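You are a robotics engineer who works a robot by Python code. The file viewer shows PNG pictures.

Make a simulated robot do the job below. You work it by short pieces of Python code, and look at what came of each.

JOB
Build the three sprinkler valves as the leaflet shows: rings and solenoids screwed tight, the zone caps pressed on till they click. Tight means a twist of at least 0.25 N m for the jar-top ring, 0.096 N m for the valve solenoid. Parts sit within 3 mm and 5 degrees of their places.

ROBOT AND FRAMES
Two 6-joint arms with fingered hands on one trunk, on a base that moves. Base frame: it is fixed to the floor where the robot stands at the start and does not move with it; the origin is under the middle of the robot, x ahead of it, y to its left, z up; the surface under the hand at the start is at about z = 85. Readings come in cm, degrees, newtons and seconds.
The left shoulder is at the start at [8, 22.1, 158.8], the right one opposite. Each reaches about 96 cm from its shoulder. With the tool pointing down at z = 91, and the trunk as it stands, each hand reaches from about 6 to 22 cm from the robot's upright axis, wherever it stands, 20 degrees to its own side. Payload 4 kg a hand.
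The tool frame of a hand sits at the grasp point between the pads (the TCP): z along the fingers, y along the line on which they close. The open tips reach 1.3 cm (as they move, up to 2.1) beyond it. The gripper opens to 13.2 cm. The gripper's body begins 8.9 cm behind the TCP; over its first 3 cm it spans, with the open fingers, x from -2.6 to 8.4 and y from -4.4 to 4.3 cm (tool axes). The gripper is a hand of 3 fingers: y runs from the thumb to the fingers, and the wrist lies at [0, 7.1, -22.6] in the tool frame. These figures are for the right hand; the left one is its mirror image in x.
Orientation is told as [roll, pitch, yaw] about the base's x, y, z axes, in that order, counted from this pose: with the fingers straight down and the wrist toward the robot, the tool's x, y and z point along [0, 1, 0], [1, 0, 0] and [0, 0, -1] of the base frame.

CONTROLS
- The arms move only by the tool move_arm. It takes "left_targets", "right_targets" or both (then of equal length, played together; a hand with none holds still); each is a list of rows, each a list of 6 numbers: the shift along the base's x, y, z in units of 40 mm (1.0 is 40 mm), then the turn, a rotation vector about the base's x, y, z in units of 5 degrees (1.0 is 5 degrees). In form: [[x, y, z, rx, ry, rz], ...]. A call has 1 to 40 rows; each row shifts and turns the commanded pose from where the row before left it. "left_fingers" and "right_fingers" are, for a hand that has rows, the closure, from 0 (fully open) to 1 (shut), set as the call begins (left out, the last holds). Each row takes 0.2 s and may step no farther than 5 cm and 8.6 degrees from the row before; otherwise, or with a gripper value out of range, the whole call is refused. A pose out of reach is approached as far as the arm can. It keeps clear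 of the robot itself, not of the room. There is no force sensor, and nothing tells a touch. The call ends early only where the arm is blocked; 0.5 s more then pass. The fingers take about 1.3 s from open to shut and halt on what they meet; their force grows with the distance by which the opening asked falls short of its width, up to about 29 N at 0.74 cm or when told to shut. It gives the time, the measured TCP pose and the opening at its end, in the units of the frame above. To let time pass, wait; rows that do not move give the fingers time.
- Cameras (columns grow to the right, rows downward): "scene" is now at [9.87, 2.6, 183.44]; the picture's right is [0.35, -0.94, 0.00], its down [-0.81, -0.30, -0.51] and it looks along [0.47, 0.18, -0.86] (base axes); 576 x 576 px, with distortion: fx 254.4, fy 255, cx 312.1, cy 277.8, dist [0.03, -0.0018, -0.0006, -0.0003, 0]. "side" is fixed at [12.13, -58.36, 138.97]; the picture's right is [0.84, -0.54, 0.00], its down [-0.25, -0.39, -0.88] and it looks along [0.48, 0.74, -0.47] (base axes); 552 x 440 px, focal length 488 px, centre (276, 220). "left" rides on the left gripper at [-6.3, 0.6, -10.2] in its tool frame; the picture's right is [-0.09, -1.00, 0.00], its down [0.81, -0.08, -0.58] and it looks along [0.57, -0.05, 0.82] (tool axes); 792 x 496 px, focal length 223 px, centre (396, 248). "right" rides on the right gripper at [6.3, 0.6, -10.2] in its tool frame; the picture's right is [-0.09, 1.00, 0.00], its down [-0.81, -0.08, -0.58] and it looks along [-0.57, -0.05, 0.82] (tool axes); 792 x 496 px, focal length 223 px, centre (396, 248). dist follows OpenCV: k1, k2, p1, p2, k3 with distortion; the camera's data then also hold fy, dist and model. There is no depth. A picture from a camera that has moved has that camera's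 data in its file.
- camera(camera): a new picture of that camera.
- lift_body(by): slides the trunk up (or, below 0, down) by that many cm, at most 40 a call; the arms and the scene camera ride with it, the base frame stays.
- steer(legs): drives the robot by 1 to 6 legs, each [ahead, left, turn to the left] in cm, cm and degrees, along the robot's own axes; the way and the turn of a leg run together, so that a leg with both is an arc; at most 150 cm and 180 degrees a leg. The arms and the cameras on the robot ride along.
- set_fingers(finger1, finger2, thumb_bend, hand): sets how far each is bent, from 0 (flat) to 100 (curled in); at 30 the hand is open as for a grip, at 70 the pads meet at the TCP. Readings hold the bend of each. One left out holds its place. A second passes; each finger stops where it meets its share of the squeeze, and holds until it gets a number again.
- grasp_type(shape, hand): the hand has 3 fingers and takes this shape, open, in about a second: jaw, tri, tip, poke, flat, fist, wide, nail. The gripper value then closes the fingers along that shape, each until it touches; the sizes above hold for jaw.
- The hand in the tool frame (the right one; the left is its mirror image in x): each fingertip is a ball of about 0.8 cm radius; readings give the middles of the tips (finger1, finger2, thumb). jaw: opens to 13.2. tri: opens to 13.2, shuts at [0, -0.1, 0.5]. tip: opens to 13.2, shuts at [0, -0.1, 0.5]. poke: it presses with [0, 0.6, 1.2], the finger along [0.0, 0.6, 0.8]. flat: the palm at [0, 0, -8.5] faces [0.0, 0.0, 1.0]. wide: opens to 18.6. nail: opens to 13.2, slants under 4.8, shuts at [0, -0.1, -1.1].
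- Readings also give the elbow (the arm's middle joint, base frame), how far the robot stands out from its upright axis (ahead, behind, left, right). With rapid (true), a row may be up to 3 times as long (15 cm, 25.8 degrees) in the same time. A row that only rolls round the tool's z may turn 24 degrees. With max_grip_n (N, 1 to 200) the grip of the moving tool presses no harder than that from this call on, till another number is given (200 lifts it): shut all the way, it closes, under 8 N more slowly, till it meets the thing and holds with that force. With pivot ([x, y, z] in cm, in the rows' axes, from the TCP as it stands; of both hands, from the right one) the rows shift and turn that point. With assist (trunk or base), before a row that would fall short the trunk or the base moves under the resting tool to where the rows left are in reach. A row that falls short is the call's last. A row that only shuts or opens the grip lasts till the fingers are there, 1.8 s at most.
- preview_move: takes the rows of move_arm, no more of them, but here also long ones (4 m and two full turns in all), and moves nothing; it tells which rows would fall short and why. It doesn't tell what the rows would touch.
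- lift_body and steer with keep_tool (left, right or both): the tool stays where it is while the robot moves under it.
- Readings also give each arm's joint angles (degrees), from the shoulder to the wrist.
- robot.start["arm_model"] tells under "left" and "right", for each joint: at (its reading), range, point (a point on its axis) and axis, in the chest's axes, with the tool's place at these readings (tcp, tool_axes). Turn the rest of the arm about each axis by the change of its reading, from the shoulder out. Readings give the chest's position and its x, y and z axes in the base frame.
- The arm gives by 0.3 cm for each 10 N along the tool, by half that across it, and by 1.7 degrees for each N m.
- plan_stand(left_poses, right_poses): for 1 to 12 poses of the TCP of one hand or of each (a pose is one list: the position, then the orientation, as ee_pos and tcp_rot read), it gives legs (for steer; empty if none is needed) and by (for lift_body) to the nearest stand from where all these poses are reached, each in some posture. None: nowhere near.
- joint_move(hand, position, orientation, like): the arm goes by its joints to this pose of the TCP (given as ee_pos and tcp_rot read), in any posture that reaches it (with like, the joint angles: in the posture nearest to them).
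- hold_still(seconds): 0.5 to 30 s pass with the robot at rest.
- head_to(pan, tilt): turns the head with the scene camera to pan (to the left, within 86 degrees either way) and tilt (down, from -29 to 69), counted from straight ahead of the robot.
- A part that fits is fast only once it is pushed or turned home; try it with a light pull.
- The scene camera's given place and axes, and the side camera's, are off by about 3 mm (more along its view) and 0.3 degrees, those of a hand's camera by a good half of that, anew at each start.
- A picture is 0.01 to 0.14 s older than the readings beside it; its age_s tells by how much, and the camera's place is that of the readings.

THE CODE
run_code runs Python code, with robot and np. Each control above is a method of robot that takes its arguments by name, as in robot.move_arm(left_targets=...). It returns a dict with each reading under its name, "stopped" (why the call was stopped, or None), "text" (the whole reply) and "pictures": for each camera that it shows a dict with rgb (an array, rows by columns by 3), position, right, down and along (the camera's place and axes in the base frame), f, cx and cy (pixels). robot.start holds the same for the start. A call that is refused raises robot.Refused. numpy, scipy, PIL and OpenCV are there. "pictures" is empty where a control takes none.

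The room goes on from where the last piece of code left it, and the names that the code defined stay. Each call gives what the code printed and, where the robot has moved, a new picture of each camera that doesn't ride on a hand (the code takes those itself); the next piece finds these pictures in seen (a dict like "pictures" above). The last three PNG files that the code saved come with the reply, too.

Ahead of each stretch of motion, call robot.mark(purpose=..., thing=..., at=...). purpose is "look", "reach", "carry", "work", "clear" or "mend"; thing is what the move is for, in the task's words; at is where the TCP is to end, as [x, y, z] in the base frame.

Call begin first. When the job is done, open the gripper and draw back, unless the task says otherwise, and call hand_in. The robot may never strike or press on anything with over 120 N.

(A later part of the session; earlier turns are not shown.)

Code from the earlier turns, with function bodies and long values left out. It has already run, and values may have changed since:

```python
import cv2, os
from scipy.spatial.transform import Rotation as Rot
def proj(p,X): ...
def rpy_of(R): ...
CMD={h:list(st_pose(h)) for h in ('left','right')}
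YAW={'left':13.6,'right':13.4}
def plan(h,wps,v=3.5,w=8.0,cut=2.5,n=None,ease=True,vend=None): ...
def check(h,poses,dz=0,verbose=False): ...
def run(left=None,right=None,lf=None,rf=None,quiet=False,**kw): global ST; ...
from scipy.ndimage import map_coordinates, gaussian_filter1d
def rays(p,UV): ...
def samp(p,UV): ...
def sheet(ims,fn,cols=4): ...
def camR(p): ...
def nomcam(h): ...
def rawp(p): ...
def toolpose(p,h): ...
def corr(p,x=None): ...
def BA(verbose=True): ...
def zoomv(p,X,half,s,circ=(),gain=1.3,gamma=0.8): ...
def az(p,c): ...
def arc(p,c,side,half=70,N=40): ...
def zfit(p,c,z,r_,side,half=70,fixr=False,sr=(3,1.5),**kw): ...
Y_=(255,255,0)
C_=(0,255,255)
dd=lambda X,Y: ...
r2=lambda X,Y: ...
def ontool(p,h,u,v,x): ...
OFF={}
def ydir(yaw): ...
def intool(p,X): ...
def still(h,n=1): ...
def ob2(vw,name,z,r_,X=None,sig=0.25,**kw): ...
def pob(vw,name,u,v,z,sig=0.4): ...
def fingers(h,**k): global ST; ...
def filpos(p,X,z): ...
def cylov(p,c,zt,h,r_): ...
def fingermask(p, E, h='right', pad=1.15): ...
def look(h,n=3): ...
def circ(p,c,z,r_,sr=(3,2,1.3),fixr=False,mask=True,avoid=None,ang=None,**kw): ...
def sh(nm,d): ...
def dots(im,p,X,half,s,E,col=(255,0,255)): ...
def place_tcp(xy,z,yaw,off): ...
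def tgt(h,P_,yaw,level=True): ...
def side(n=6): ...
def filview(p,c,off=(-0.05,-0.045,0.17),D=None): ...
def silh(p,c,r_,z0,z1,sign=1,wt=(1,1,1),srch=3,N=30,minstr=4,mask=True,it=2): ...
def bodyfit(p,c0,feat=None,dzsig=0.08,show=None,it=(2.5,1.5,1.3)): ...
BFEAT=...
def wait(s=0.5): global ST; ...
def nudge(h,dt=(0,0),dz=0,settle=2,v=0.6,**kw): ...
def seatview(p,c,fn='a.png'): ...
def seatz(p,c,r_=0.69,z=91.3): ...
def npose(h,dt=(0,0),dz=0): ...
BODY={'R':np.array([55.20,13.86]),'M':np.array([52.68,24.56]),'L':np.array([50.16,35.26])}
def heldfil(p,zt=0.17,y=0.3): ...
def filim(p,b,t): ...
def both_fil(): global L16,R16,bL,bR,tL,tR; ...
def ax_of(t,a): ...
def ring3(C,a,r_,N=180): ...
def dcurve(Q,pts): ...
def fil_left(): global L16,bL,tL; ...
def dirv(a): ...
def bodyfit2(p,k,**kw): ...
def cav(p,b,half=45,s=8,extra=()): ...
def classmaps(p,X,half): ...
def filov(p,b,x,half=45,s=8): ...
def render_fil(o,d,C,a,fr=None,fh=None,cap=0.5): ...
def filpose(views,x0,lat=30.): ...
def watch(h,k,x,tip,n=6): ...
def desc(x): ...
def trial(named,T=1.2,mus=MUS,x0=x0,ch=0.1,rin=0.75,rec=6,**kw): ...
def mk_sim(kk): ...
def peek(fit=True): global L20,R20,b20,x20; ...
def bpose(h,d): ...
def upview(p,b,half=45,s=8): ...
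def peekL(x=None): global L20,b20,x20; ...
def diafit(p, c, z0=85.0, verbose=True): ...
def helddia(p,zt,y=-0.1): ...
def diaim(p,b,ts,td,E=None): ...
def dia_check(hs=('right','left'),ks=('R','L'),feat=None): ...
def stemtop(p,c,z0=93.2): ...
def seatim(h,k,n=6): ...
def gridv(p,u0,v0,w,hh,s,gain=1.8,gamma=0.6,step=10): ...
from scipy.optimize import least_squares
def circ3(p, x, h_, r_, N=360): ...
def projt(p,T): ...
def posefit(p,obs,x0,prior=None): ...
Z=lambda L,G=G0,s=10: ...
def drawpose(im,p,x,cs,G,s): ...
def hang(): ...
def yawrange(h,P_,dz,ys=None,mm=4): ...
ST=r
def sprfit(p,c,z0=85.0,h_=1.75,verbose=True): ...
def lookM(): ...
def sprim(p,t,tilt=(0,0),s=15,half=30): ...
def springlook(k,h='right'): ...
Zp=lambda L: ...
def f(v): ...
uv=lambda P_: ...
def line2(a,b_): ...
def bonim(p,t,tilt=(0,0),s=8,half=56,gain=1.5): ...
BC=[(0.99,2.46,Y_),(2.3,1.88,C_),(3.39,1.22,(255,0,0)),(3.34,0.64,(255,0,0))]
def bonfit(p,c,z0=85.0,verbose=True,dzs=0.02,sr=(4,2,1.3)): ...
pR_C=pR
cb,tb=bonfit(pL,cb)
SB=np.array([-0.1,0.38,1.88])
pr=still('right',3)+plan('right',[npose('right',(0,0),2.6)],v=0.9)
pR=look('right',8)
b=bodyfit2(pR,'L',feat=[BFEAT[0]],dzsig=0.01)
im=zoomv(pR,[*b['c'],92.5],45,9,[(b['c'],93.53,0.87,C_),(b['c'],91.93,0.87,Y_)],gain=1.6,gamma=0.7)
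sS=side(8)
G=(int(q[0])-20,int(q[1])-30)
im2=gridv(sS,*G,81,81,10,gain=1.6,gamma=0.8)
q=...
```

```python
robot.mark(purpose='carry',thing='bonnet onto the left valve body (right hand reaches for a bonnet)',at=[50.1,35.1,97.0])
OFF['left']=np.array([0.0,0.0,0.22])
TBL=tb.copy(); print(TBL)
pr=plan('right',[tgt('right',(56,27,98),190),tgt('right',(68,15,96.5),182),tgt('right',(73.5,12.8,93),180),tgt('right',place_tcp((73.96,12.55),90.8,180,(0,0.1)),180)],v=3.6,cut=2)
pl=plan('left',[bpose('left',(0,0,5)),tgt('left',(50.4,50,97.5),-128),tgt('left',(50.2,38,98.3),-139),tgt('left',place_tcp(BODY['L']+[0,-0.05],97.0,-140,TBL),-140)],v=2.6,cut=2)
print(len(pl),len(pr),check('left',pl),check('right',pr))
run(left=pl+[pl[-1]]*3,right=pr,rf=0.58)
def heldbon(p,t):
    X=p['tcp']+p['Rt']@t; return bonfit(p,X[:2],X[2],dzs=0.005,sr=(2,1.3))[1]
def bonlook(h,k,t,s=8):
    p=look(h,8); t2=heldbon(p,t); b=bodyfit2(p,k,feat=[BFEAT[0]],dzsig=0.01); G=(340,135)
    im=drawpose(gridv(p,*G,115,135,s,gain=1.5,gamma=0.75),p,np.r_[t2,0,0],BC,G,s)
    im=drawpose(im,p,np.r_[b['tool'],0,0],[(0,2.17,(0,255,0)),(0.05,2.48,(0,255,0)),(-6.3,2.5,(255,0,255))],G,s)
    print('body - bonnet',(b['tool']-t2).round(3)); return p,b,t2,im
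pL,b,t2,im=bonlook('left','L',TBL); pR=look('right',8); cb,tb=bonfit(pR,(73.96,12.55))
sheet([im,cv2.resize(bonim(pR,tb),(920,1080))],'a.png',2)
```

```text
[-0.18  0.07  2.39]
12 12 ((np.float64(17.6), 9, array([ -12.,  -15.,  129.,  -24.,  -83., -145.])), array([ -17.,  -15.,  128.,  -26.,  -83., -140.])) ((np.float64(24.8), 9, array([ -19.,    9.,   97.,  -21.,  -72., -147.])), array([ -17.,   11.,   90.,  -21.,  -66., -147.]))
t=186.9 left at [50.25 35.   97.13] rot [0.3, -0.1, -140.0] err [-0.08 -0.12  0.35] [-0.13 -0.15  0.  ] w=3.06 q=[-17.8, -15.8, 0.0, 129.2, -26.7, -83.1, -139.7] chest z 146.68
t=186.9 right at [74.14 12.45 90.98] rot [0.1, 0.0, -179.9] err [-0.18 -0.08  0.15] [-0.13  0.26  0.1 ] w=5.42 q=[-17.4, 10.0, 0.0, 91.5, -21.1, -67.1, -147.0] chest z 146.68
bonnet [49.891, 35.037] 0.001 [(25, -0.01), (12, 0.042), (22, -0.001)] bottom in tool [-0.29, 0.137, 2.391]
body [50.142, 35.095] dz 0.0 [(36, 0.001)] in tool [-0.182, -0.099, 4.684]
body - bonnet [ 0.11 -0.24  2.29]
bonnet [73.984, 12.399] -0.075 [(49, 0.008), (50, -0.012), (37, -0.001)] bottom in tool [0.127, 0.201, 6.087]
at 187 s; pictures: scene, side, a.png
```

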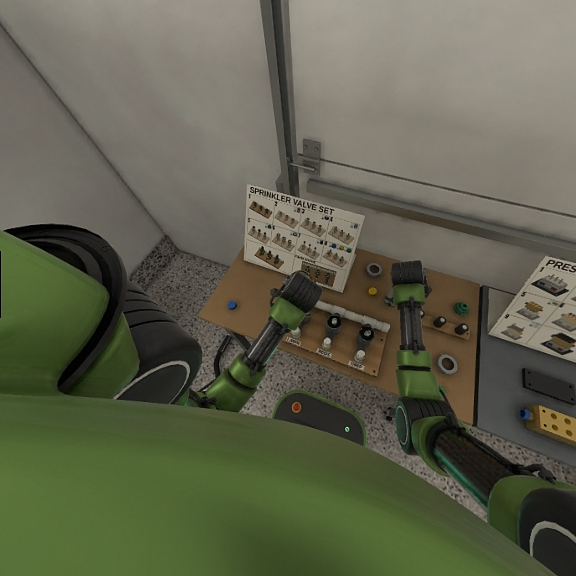

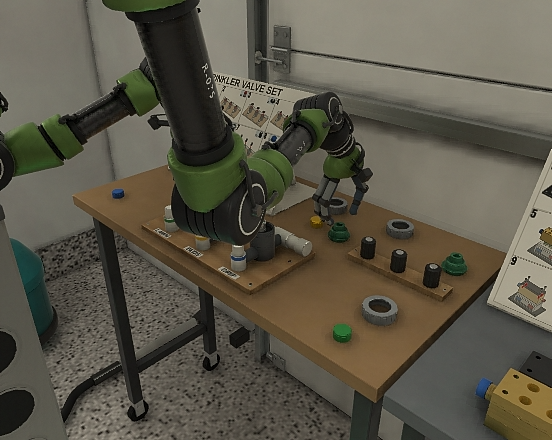

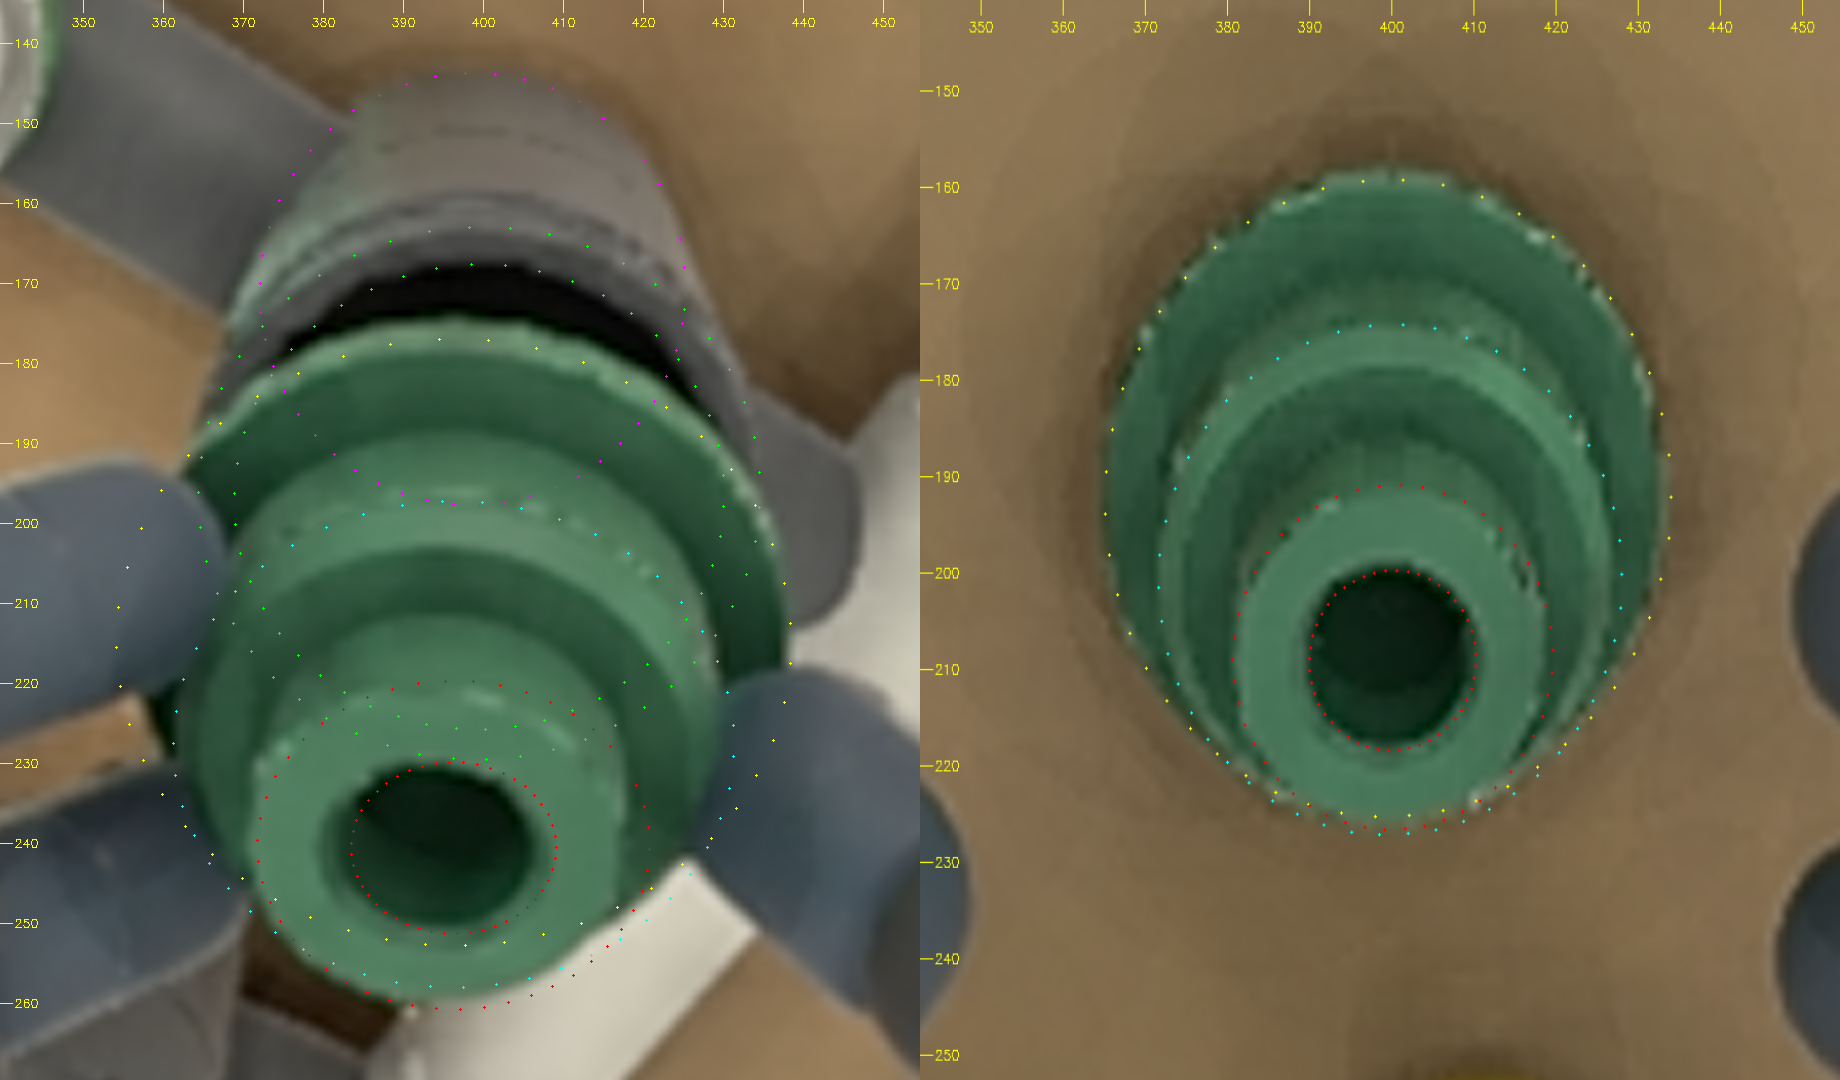

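```python
def edges3(p,C,wt,sign,srch,minstr=1.5,mask=True):
    # C: Nx3 world points along a circle (ordered), centre = mean of the full circle given separately
    pts,cen=C
    A=proj(p,pts); A2=proj(p,cen+(pts-cen)*1.01); T=np.gradient(A,axis=0); T/=np.linalg.norm(T,axis=1)[:,None]; Nn=np.c_[T[:,1],-T[:,0]]
    Nn*=np.sign(((A2-A)*Nn).sum(1))[:,None]
    s=np.arange(-srch-1.5,srch+1.51,0.1); pr_=0
    for o in (-0.6,0,0.6): pr_=pr_+samp(p,(A+o*T)[:,None]+s[None,:,None]*Nn[:,None])@np.array(wt,float)/3/np.abs(wt).sum()
    g=gaussian_filter1d(pr_,5,axis=1,order=1,mode='nearest')*10; g=np.abs(g) if sign==0 else g*sign
    g[:,np.abs(s)>srch]=-1e9; k=g.argmax(1); ok=(g.max(1)>minstr)&(np.abs(s[k])<srch-0.15)
    E=(A+s[k][:,None]*Nn)[ok]
    if mask and len(E): E=E[fingermask(p,E)]
    return E
def frame(p,x):
    a=np.array([np.tan(np.radians(x[3])),np.tan(np.radians(x[4])),-1.0]); a=p['Rt']@(a/np.linalg.norm(a)); o=p['tcp']+p['Rt']@x[:3]
    e1=np.array(p['position'])-o; e1-=a*(e1@a); e1/=np.linalg.norm(e1); return o,a,e1,np.cross(a,e1)
def arcpts(p,x,h_,r_,a0,a1,N=40):
    o,a,e1,e2=frame(p,x); t=np.radians(np.linspace(a0,a1,N)); return o+a*h_+r_*(np.outer(np.cos(t),e1)+np.outer(np.sin(t),e2)),o+a*h_
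def radres(p,x,E,h_,r_):
    o,a,_,_=frame(p,x); d=rays(p,E); c=np.array(p['position']); tt=((o+a*h_-c)@a)/(d@a); return np.linalg.norm(c+tt[:,None]*d-(o+a*h_),axis=1)-r_
def fit5(p,x0,F,sig=(9,9,0.08,6,6),sr=(3,2,1.3),verbose=True,name=''):
    x=np.array(x0,float); x0=x.copy()
    for s_ in sr:
        Es=[edges3(p,arcpts(p,x,h_,r_,a0,a1,int(max(12,(a1-a0)/4))),wt,sg,s_,ms) for h_,r_,a0,a1,wt,sg,ms in F]
        f=lambda v:np.concatenate([radres(p,v,E,ft[0],ft[1])/0.025 for E,ft in zip(Es,F) if len(E)]+[3*(v-x0)/np.array(sig)])
        x=least_squares(f,x,loss='soft_l1',x_scale=[.1,.1,.1,3,3]).x
    if verbose: print(name,'pose',x.round(3).tolist(),[(len(E),round(float(np.median(radres(p,x,E,ft[0],ft[1]))),3)) if len(E) else None for E,ft in zip(Es,F)])
    return x,Es
GR=(-1,2,-1); LU=(1,1,1)
BF=[(3.34,0.64,-180,176,LU,1,3),(3.39,1.2,125,235,GR,-1,1.0),(0.75,2.45,-80,80,GR,-1,1.0),(2.36,1.63,-60,60,LU,1,2)]
def showE(p,Es,G,w,hh,s,gain=1.5,x=None,cs=()):
    im=gridv(p,*G,w,hh,s,gain=gain,gamma=0.75)
    for E in Es:
        for q in E: cv2.circle(im,(int((q[0]-G[0])*s+(s-1)/2),int((q[1]-G[1])*s+(s-1)/2)),1,(255,0,255),-1)
    return drawpose(im,p,x,cs,G,s) if x is not None else im
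def levelx(p,P_):
    a=p['Rt'].T@[0,0,1.]; return np.r_[intool(p,P_),np.degrees(np.arctan2(a[0],-a[2])),np.degrees(np.arctan2(a[1],-a[2]))]
x1,E1=fit5(pR,levelx(pR,[*cb,85]),BF,sig=(9,9,0.05,.1,.1),name='table M')
x2,E2=fit5(pR_C,levelx(pR_C,[85,-9.69,84.9]),BF,sig=(9,9,0.05,.1,.1),name='table R')
x3,E3=fit5(pL,np.r_[t2,0,0],BF,name='held')
q=proj(pR_C,[85,-9.69,86.5]).astype(int)
sheet([showE(pR,E1,(345,140),110,125,6,x=x1,cs=BC),showE(pR_C,E2,(q[0]-55,q[1]-62),110,125,6,x=x2,cs=BC),showE(pL,E3,(345,150),110,125,6,x=x3,cs=BC)],'a.png',3)
```

```text
table M pose [0.105, 0.197, 6.117, 0.007, -0.04] [(88, 0.008), (20, 0.009), (40, -0.006), (30, -0.012)]
table R pose [5.347, 8.984, 4.821, -0.112, -0.038] [(89, -0.002), (27, 0.002), (39, -0.007), (28, 0.006)]
held pose [-0.387, 0.04, 2.462, 3.005, 3.409] [(79, -0.005), (26, 0.015), (35, 0.006), (27, -0.017)]
at 187 s; pictures: a.png
```

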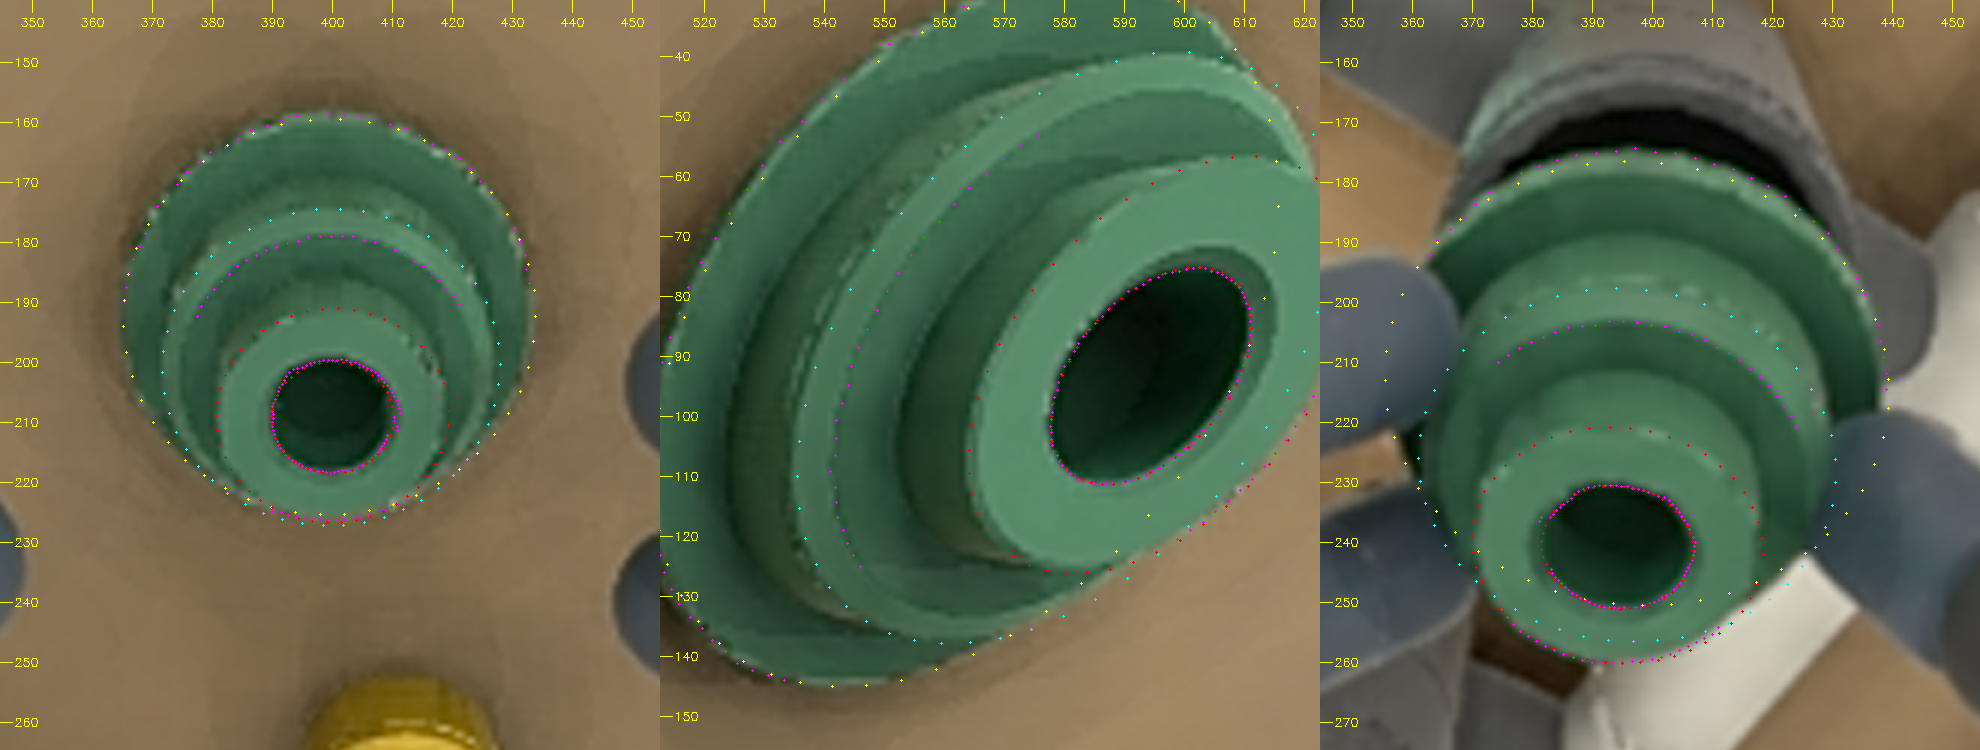

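```python
def alignpose(h,p,x,B,level=True,gain=1.0):
    """hand pose (command) that puts the held part's bottom centre at world point B (as seen in picture p), axis vertical"""
    o,a,_,_=frame(p,x); rv=np.cross(a,[0,0,1.]); dR=Rot.from_rotvec(rv*(1 if level else 0)).as_matrix()
    new=np.array(B)-dR@(p['Rt']@x[:3]); d=new-p['tcp']; d[:2]*=gain; e=rpy_of(dR@CMD[h][1]); y=YAW[h]+((e[2]-YAW[h]+180)%360-180)
    return (*(CMD[h][0]+d),y,e[0],e[1])
def tiltw(p,x): a=frame(p,x)[1]; return np.degrees(a[:2]).round(1)
def bonlook(h,k,x,s=8,sig=(9,9,0.08,6,6)):
    p=look(h,8); x,Es=fit5(p,x,BF,sig=sig,name='held'); b=bodyfit2(p,k,feat=[BFEAT[0]],dzsig=0.01); G=(340,135)
    im=showE(p,Es,G,115,135,s,x=x,cs=BC)
    im=drawpose(im,p,levelx(p,[*b['c'],92.5]),[(0,2.17,(0,255,0)),(-6.3,2.5,(255,0,255))],G,s)
    o=frame(p,x)[0]; print('bonnet bottom',o.round(2),'body-bonnet',(b['c']-o[:2]).round(3),'tilt',tiltw(p,x)); return p,b,x,im
robot.mark(purpose='carry',thing='bonnet onto the left valve body',at=[50.2,35.1,95.4])
pl=plan('left',[alignpose('left',pL,x3,[*b['c'],93.0])],v=0.5,w=2)
pr=plan('right',[npose('right',(x1[0],x1[1]-0.1),-1.5),npose('right',(x1[0],x1[1]-0.1),-(x1[2]-2.42))],v=0.9,cut=0.4)
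n=max(len(pl),len(pr))+2
run(left=pl+[pl[-1]]*(n-len(pl)),right=pr+[pr[-1]]*(n-len(pr)),rf=0.62)
pL,b,x3,im=bonlook('left','L',x3); pR=look('right',8); x1,E1=fit5(pR,levelx(pR,[*cb,85]),BF,sig=(9,9,0.05,.1,.1),sr=(5,3,2,1.3),name='table M')
sheet([im,showE(pR,E1,(340,135),115,135,8,x=x1,cs=BC)],'a.png',2)
```

```text
t=188.6 left at [50.59 35.41 95.3 ] rot [2.8, -3.5, -140.1] err [-0.01  0.19  0.23] [-0.02  0.13 -0.02] w=3.06 q=[-13.6, -15.5, 0.0, 126.4, -21.1, -80.6, -141.2] chest z 146.68
t=188.6 right at [74.09 12.14 87.23] rot [0.1, 0.0, -179.9] err [-0.13 -0.29  0.1 ] [-0.13  0.26  0.1 ] w=5.05 q=[-17.3, 9.5, 0.0, 86.1, -22.1, -61.5, -144.6] chest z 146.68
held pose [-0.364, 0.032, 2.459, 2.458, 3.551] [(84, -0.004), (26, 0.026), (35, 0.009), (28, -0.021)]
body [50.113, 35.118] dz 0.0 [(40, -0.001)] in tool [-0.279, 0.156, 2.838]
bonnet bottom [50.16 35.29 92.87] body-bonnet [-0.05 -0.17] tilt [-0.2  0.2]
table M pose [-0.052, 0.06, 2.466, 0.064, -0.065] [(82, -0.0), (27, -0.0), (40, 0.004), (30, -0.014)]
at 189 s; pictures: scene, side, a.png
```

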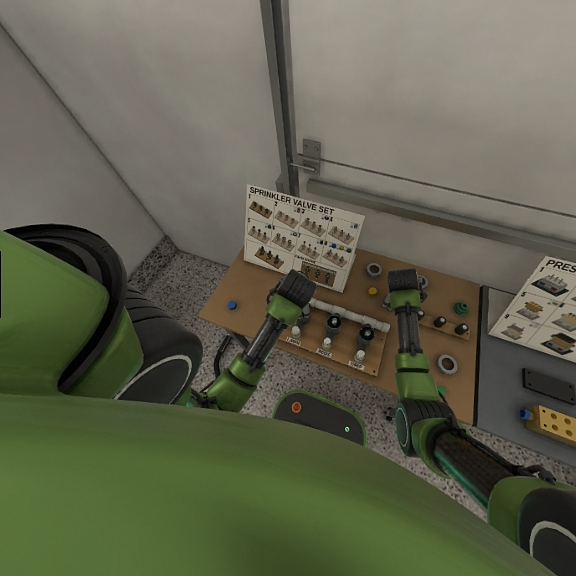

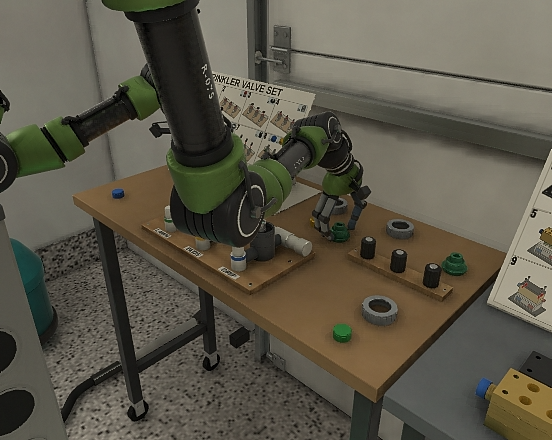

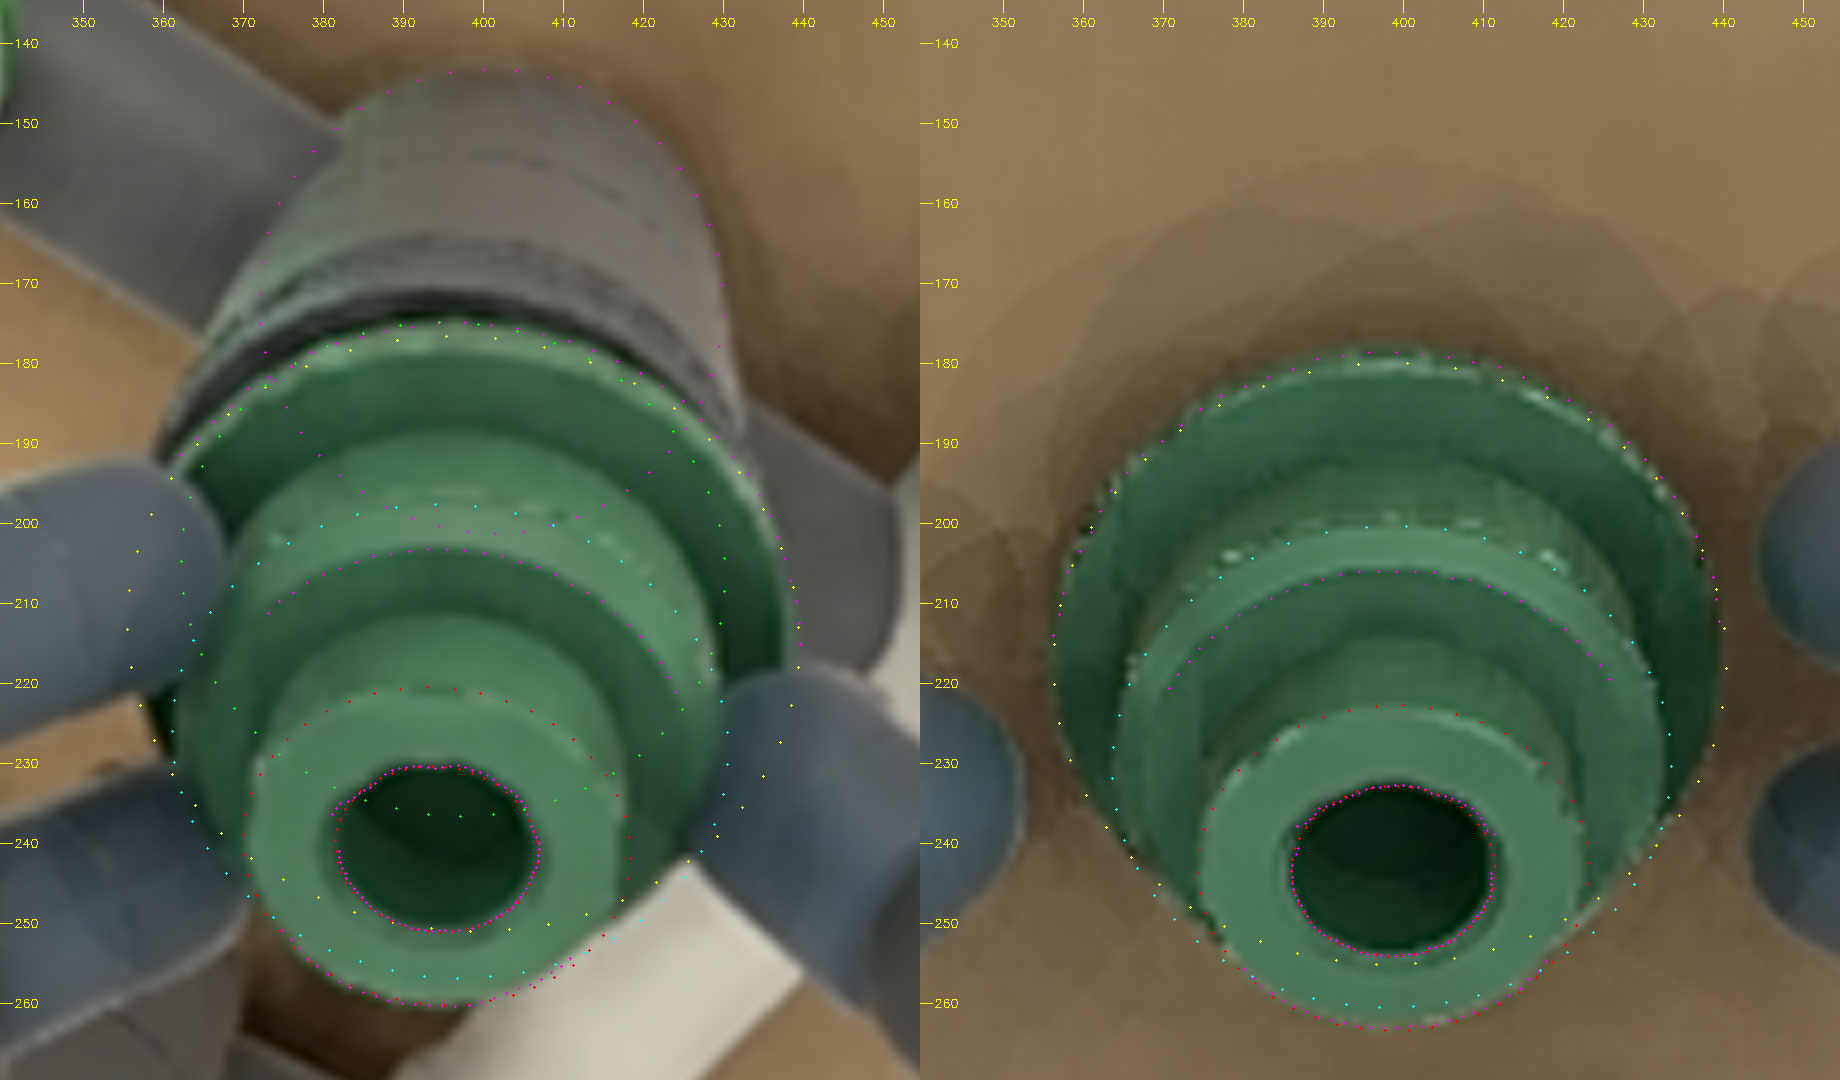

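```python
pl=plan('left',[bpose('left',(-0.04,-0.14,-0.15))],n=2)
n=7
run(left=pl+[pl[-1]]*(n-len(pl)),right=still('right',n),rf=1.0,max_grip_n=4)
pL,b,x3,im=bonlook('left','L',x3); pR=look('right',8); x1,E1=fit5(pR,x1,BF,name='right held')
sheet([im,showE(pR,E1,(340,135),115,135,8,x=x1,cs=BC)],'a.png',2); print(ST['right_fingertips'])
```

```text
t=190.1 left at [50.46 35.25 95.1 ] rot [2.7, -3.4, -140.2] err [-0.1   0.17  0.18] [ 0.13  0.12 -0.12] w=3.06 q=[-14.0, -15.6, 0.0, 126.2, -21.3, -80.4, -140.8] chest z 146.68
t=190.1 right at [74.1  12.15 87.24] rot [0.1, 0.0, -179.9] err [-0.12 -0.28  0.11] [-0.13  0.26  0.1 ] w=3.06 q=[-17.3, 9.6, 0.0, 86.1, -22.1, -61.6, -144.6] chest z 146.68
held pose [-0.369, 0.028, 2.456, 2.605, 3.669] [(85, -0.007), (26, 0.025), (35, 0.008), (28, -0.019)]
body [50.141, 35.23] dz 0.0 [(40, -0.001)] in tool [-0.365, 0.037, 2.734]
bonnet bottom [50.15 35.26 92.78] body-bonnet [-0.01 -0.03] tilt [-0.3 -0.1]
right held pose [0.039, 0.008, 2.43, 0.12, 1.762] [(83, 0.002), (27, 0.0), (32, 0.004), (28, -0.007)]
[[1.18, 2.33, 0.64], [-1.17, 2.37, 0.6], [-0.04, -2.41, 0.38]]
at 190 s; pictures: scene, side, a.png
```

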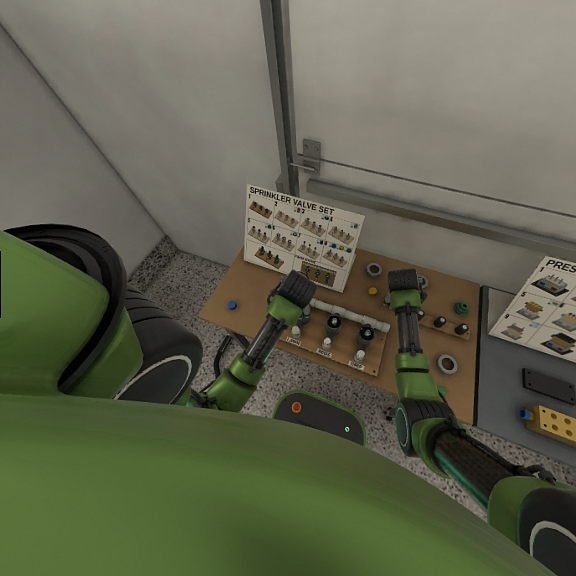

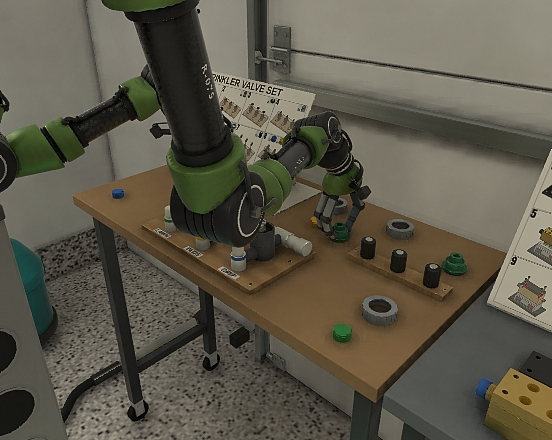

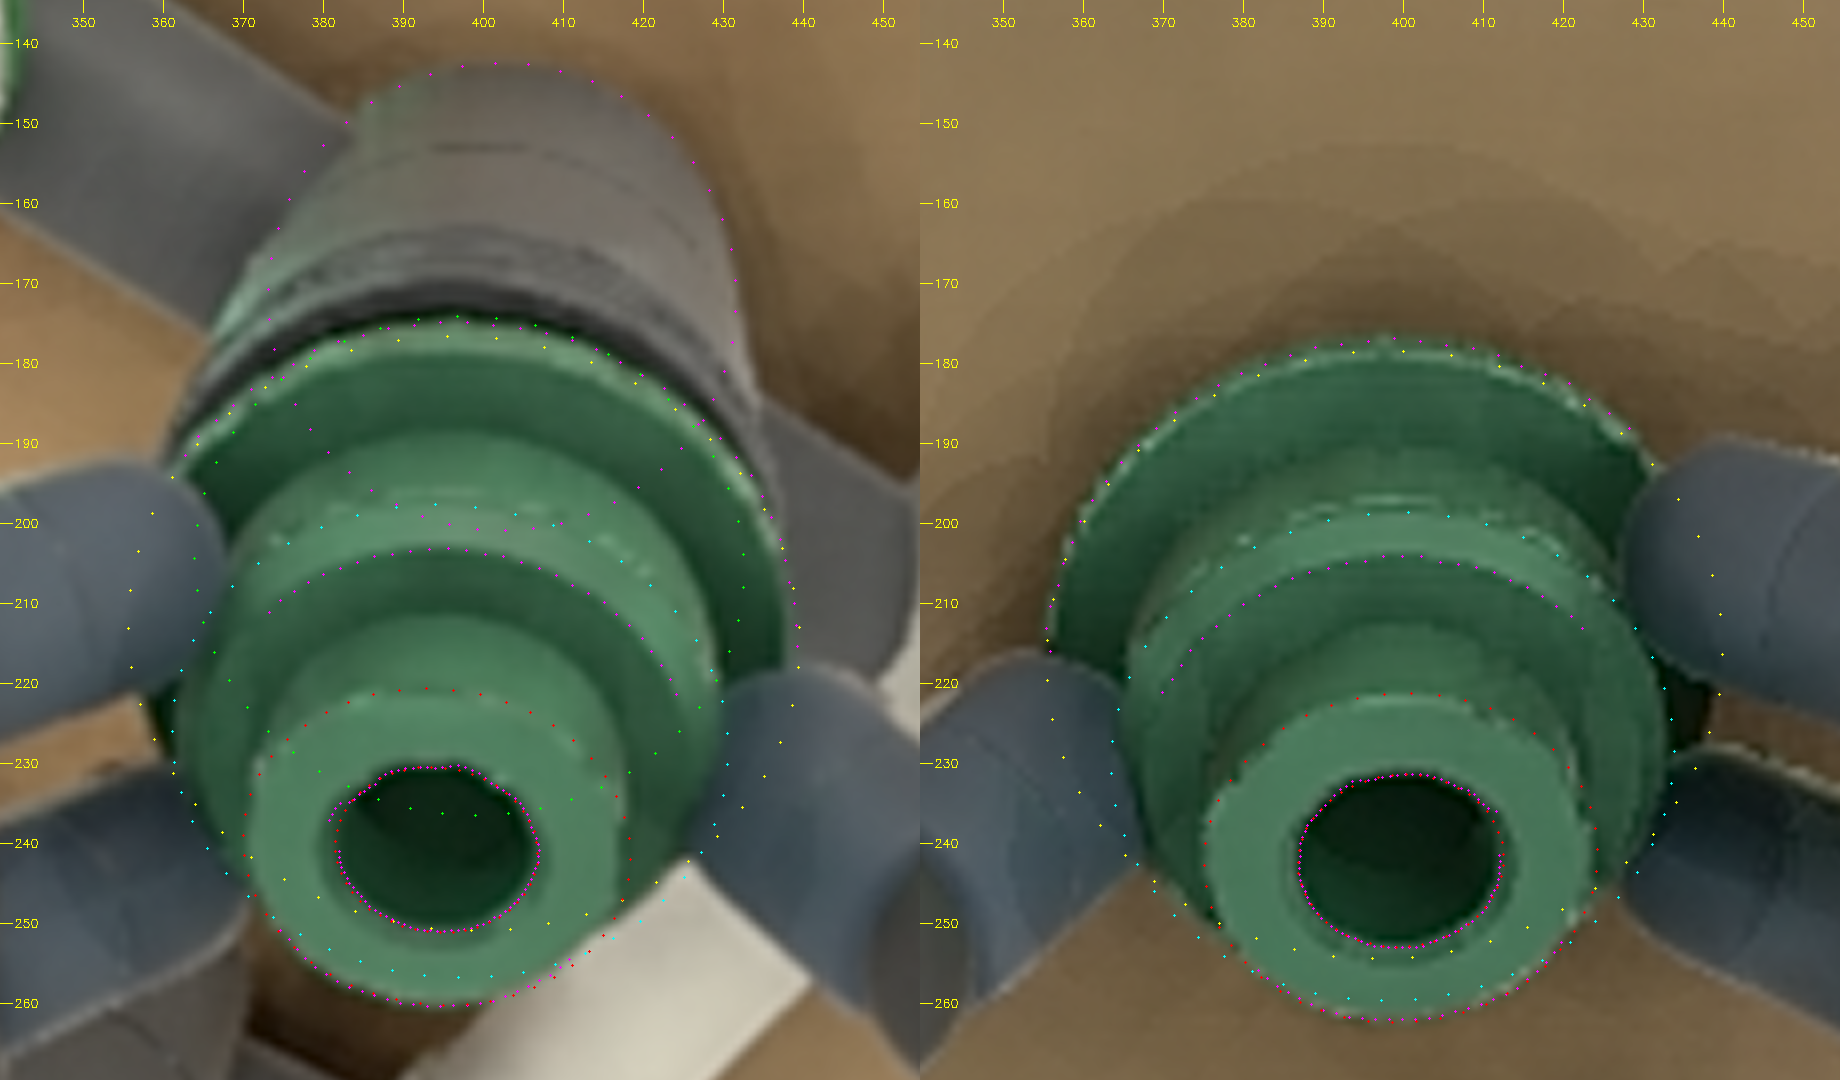

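```python
robot.mark(purpose='carry',thing='bonnets onto the left and right valve bodies',at=[55.2,13.9,96.8])
OFF['right']=np.array([-0.2,-0.15,0.2])
pl=plan('left',[bpose('left',(0,0,-0.98))],v=0.2)
pr=plan('right',[bpose('right',(0,0,4)),tgt('right',(68,13,96.5),182),tgt('right',(57.5,13.7,97.8),185),tgt('right',place_tcp(BODY['R'],96.6,185,x1[:2]),185)],v=2.8,cut=1.6)
print(len(pl),len(pr),check('right',pr))
run(left=pl,right=pr+[pr[-1]]*3)
pL,b,x3,im=bonlook('left','L',x3,sig=(9,9,0.3,6,6)); pR,bR,x1,im2=bonlook('right','R',x1)
sheet([im,im2],'a.png',2)
```

```text
7 11 ((np.float64(24.2), 4, array([ -22.,    5.,  107.,  -22.,  -77., -148.])), array([ -37.,   -9.,  122.,  -28.,  -83., -139.]))
t=193.0 left at [50.49 35.05 94.3 ] rot [2.6, -3.3, -140.1] err [-0.07 -0.03  0.36] [ 0.27  0.1  -0.03] w=3.12 q=[-14.0, -15.8, 0.0, 124.9, -21.5, -79.1, -140.2] chest z 146.76
t=193.0 right at [55.23 13.89 96.65] rot [-0.1, 0.2, -175.2] err [-0.17 -0.16  0.25] [ 0.03  0.02 -0.2 ] w=3.06 q=[-37.1, -9.2, 0.0, 122.6, -27.9, -83.7, -138.4] chest z 146.76
held pose [-0.402, 0.076, 2.405, 3.636, 3.398] [(82, -0.006), (25, 0.014), (34, 0.007), (27, -0.018)]
body [50.136, 35.21] dz 0.0 [(40, -0.0)] in tool [-0.366, 0.084, 1.868]
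bonnet bottom [50.11 35.2  91.96] body-bonnet [0.03 0.01] tilt [ 0.6 -0.7]
held pose [0.152, -0.009, 2.402, -1.117, 3.105] [(87, -0.003), (27, 0.009), (33, 0.008), (27, -0.016)]
body [55.217, 13.788] dz 0.0 [(44, -0.001)] in tool [0.091, 0.075, 4.079]
bonnet bottom [55.3  13.73 94.18] body-bonnet [-0.08  0.05] tilt [-3.4  0.9]
at 193 s; pictures: scene, side, a.png
```

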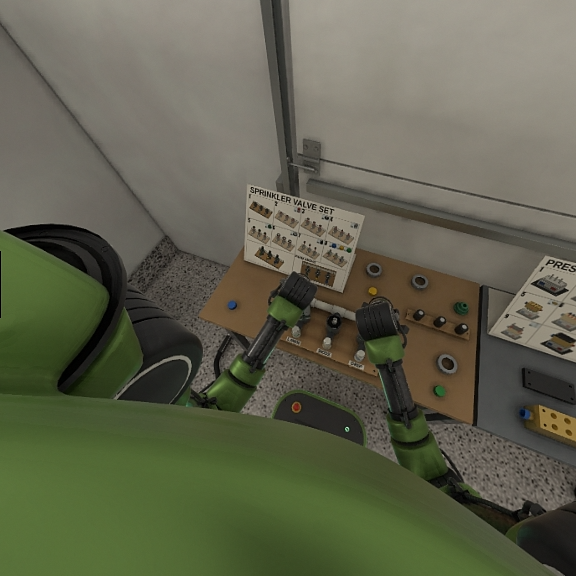

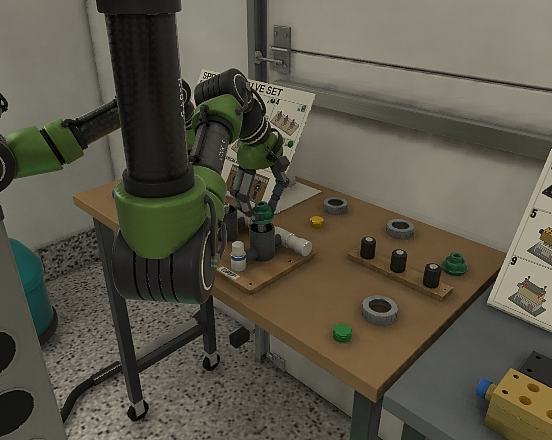

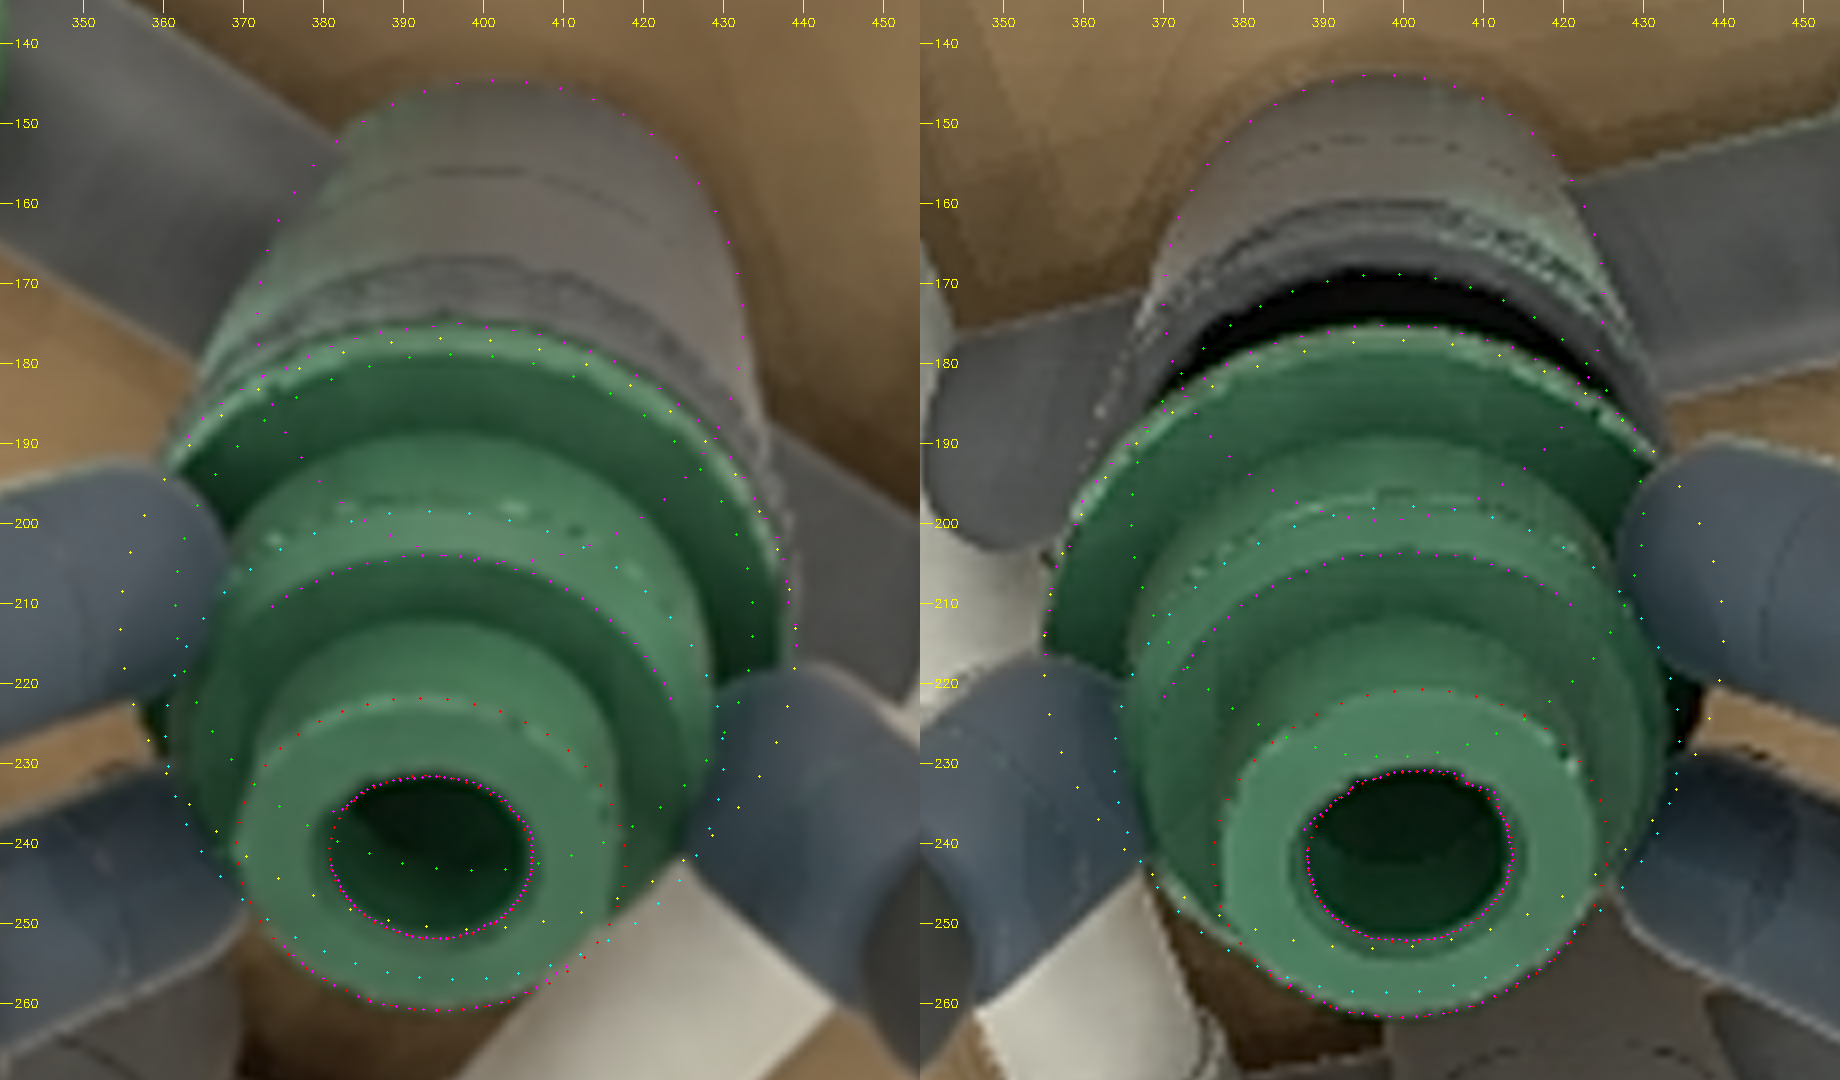

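```python
robot.mark(purpose='carry',thing='bonnet onto the right valve body (left hand lets go)',at=[55.3,13.9,95.3])
pr=plan('right',[alignpose('right',pR,x1,[*bR['c'],92.9])],v=0.5,w=2)
pl=still('left',3)+plan('left',[tgt('left',CMD['left'][0]+OFF['left']+[-0.2,0,3.5],-139)],v=1.0)
n=max(len(pl),len(pr)+3)
run(left=pl+[pl[-1]]*(n-len(pl)),right=pr+[pr[-1]]*(n-len(pr)),lf=0.62)
def seatbon(h,k,s=8):
    p=look(h,8); b=bodyfit2(p,k,feat=[BFEAT[0]],dzsig=0.01); x,Es=fit5(p,levelx(p,[*b['c'],91.87]),BF,sig=(9,9,0.5,6,6),name='seated'); q=proj(p,[*b['c'],92.5]).astype(int); G=(q[0]-57,q[1]-67)
    o=frame(p,x)[0]; print('bonnet bottom',o.round(2),'body-bonnet',(b['c']-o[:2]).round(3),'tilt',tiltw(p,x)); return p,showE(p,Es,G,115,135,s,x=x,cs=BC)
pL,im=seatbon('left','L'); pR,bR,x1,im2=bonlook('right','R',x1)
sheet([im,im2],'a.png',2)
```

```text
t=195.0 left at [50.17 35.23 97.59] rot [0.2, 0.0, -139.1] err [-0.19  0.15  0.15] [ 0.01  0.01 -0.1 ] w=5.18 q=[-17.5, -15.3, 0.0, 129.6, -27.0, -84.1, -139.6] chest z 146.81
t=195.0 right at [55.38 13.77 95.35] rot [-1.2, -3.4, -174.9] err [-0.08 -0.3   0.23] [-0.06  0.32  0.07] w=3.06 q=[-34.5, -8.7, 0.0, 120.5, -23.4, -83.2, -139.8] chest z 146.81
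body [50.162, 35.195] dz 0.0 [(36, 0.0)] in tool [-0.08, 0.031, 5.198]
seated pose [-0.124, 0.078, 5.709, 2.067, -0.022] [(87, -0.004), (23, 0.012), (40, 0.006), (30, -0.008)]
bonnet bottom [50.1  35.2  91.99] body-bonnet [ 0.06 -0.  ] tilt [ 1.2 -1.3]
held pose [0.143, -0.019, 2.395, -0.816, 3.285] [(76, -0.004), (27, 0.01), (32, 0.006), (27, -0.016)]
body [55.319, 13.823] dz -0.0 [(44, -0.0)] in tool [0.073, -0.052, 2.777]
bonnet bottom [55.31 13.74 92.88] body-bonnet [0.   0.08] tilt [ 0.1 -0.5]
at 195 s; pictures: scene, side, a.png
```

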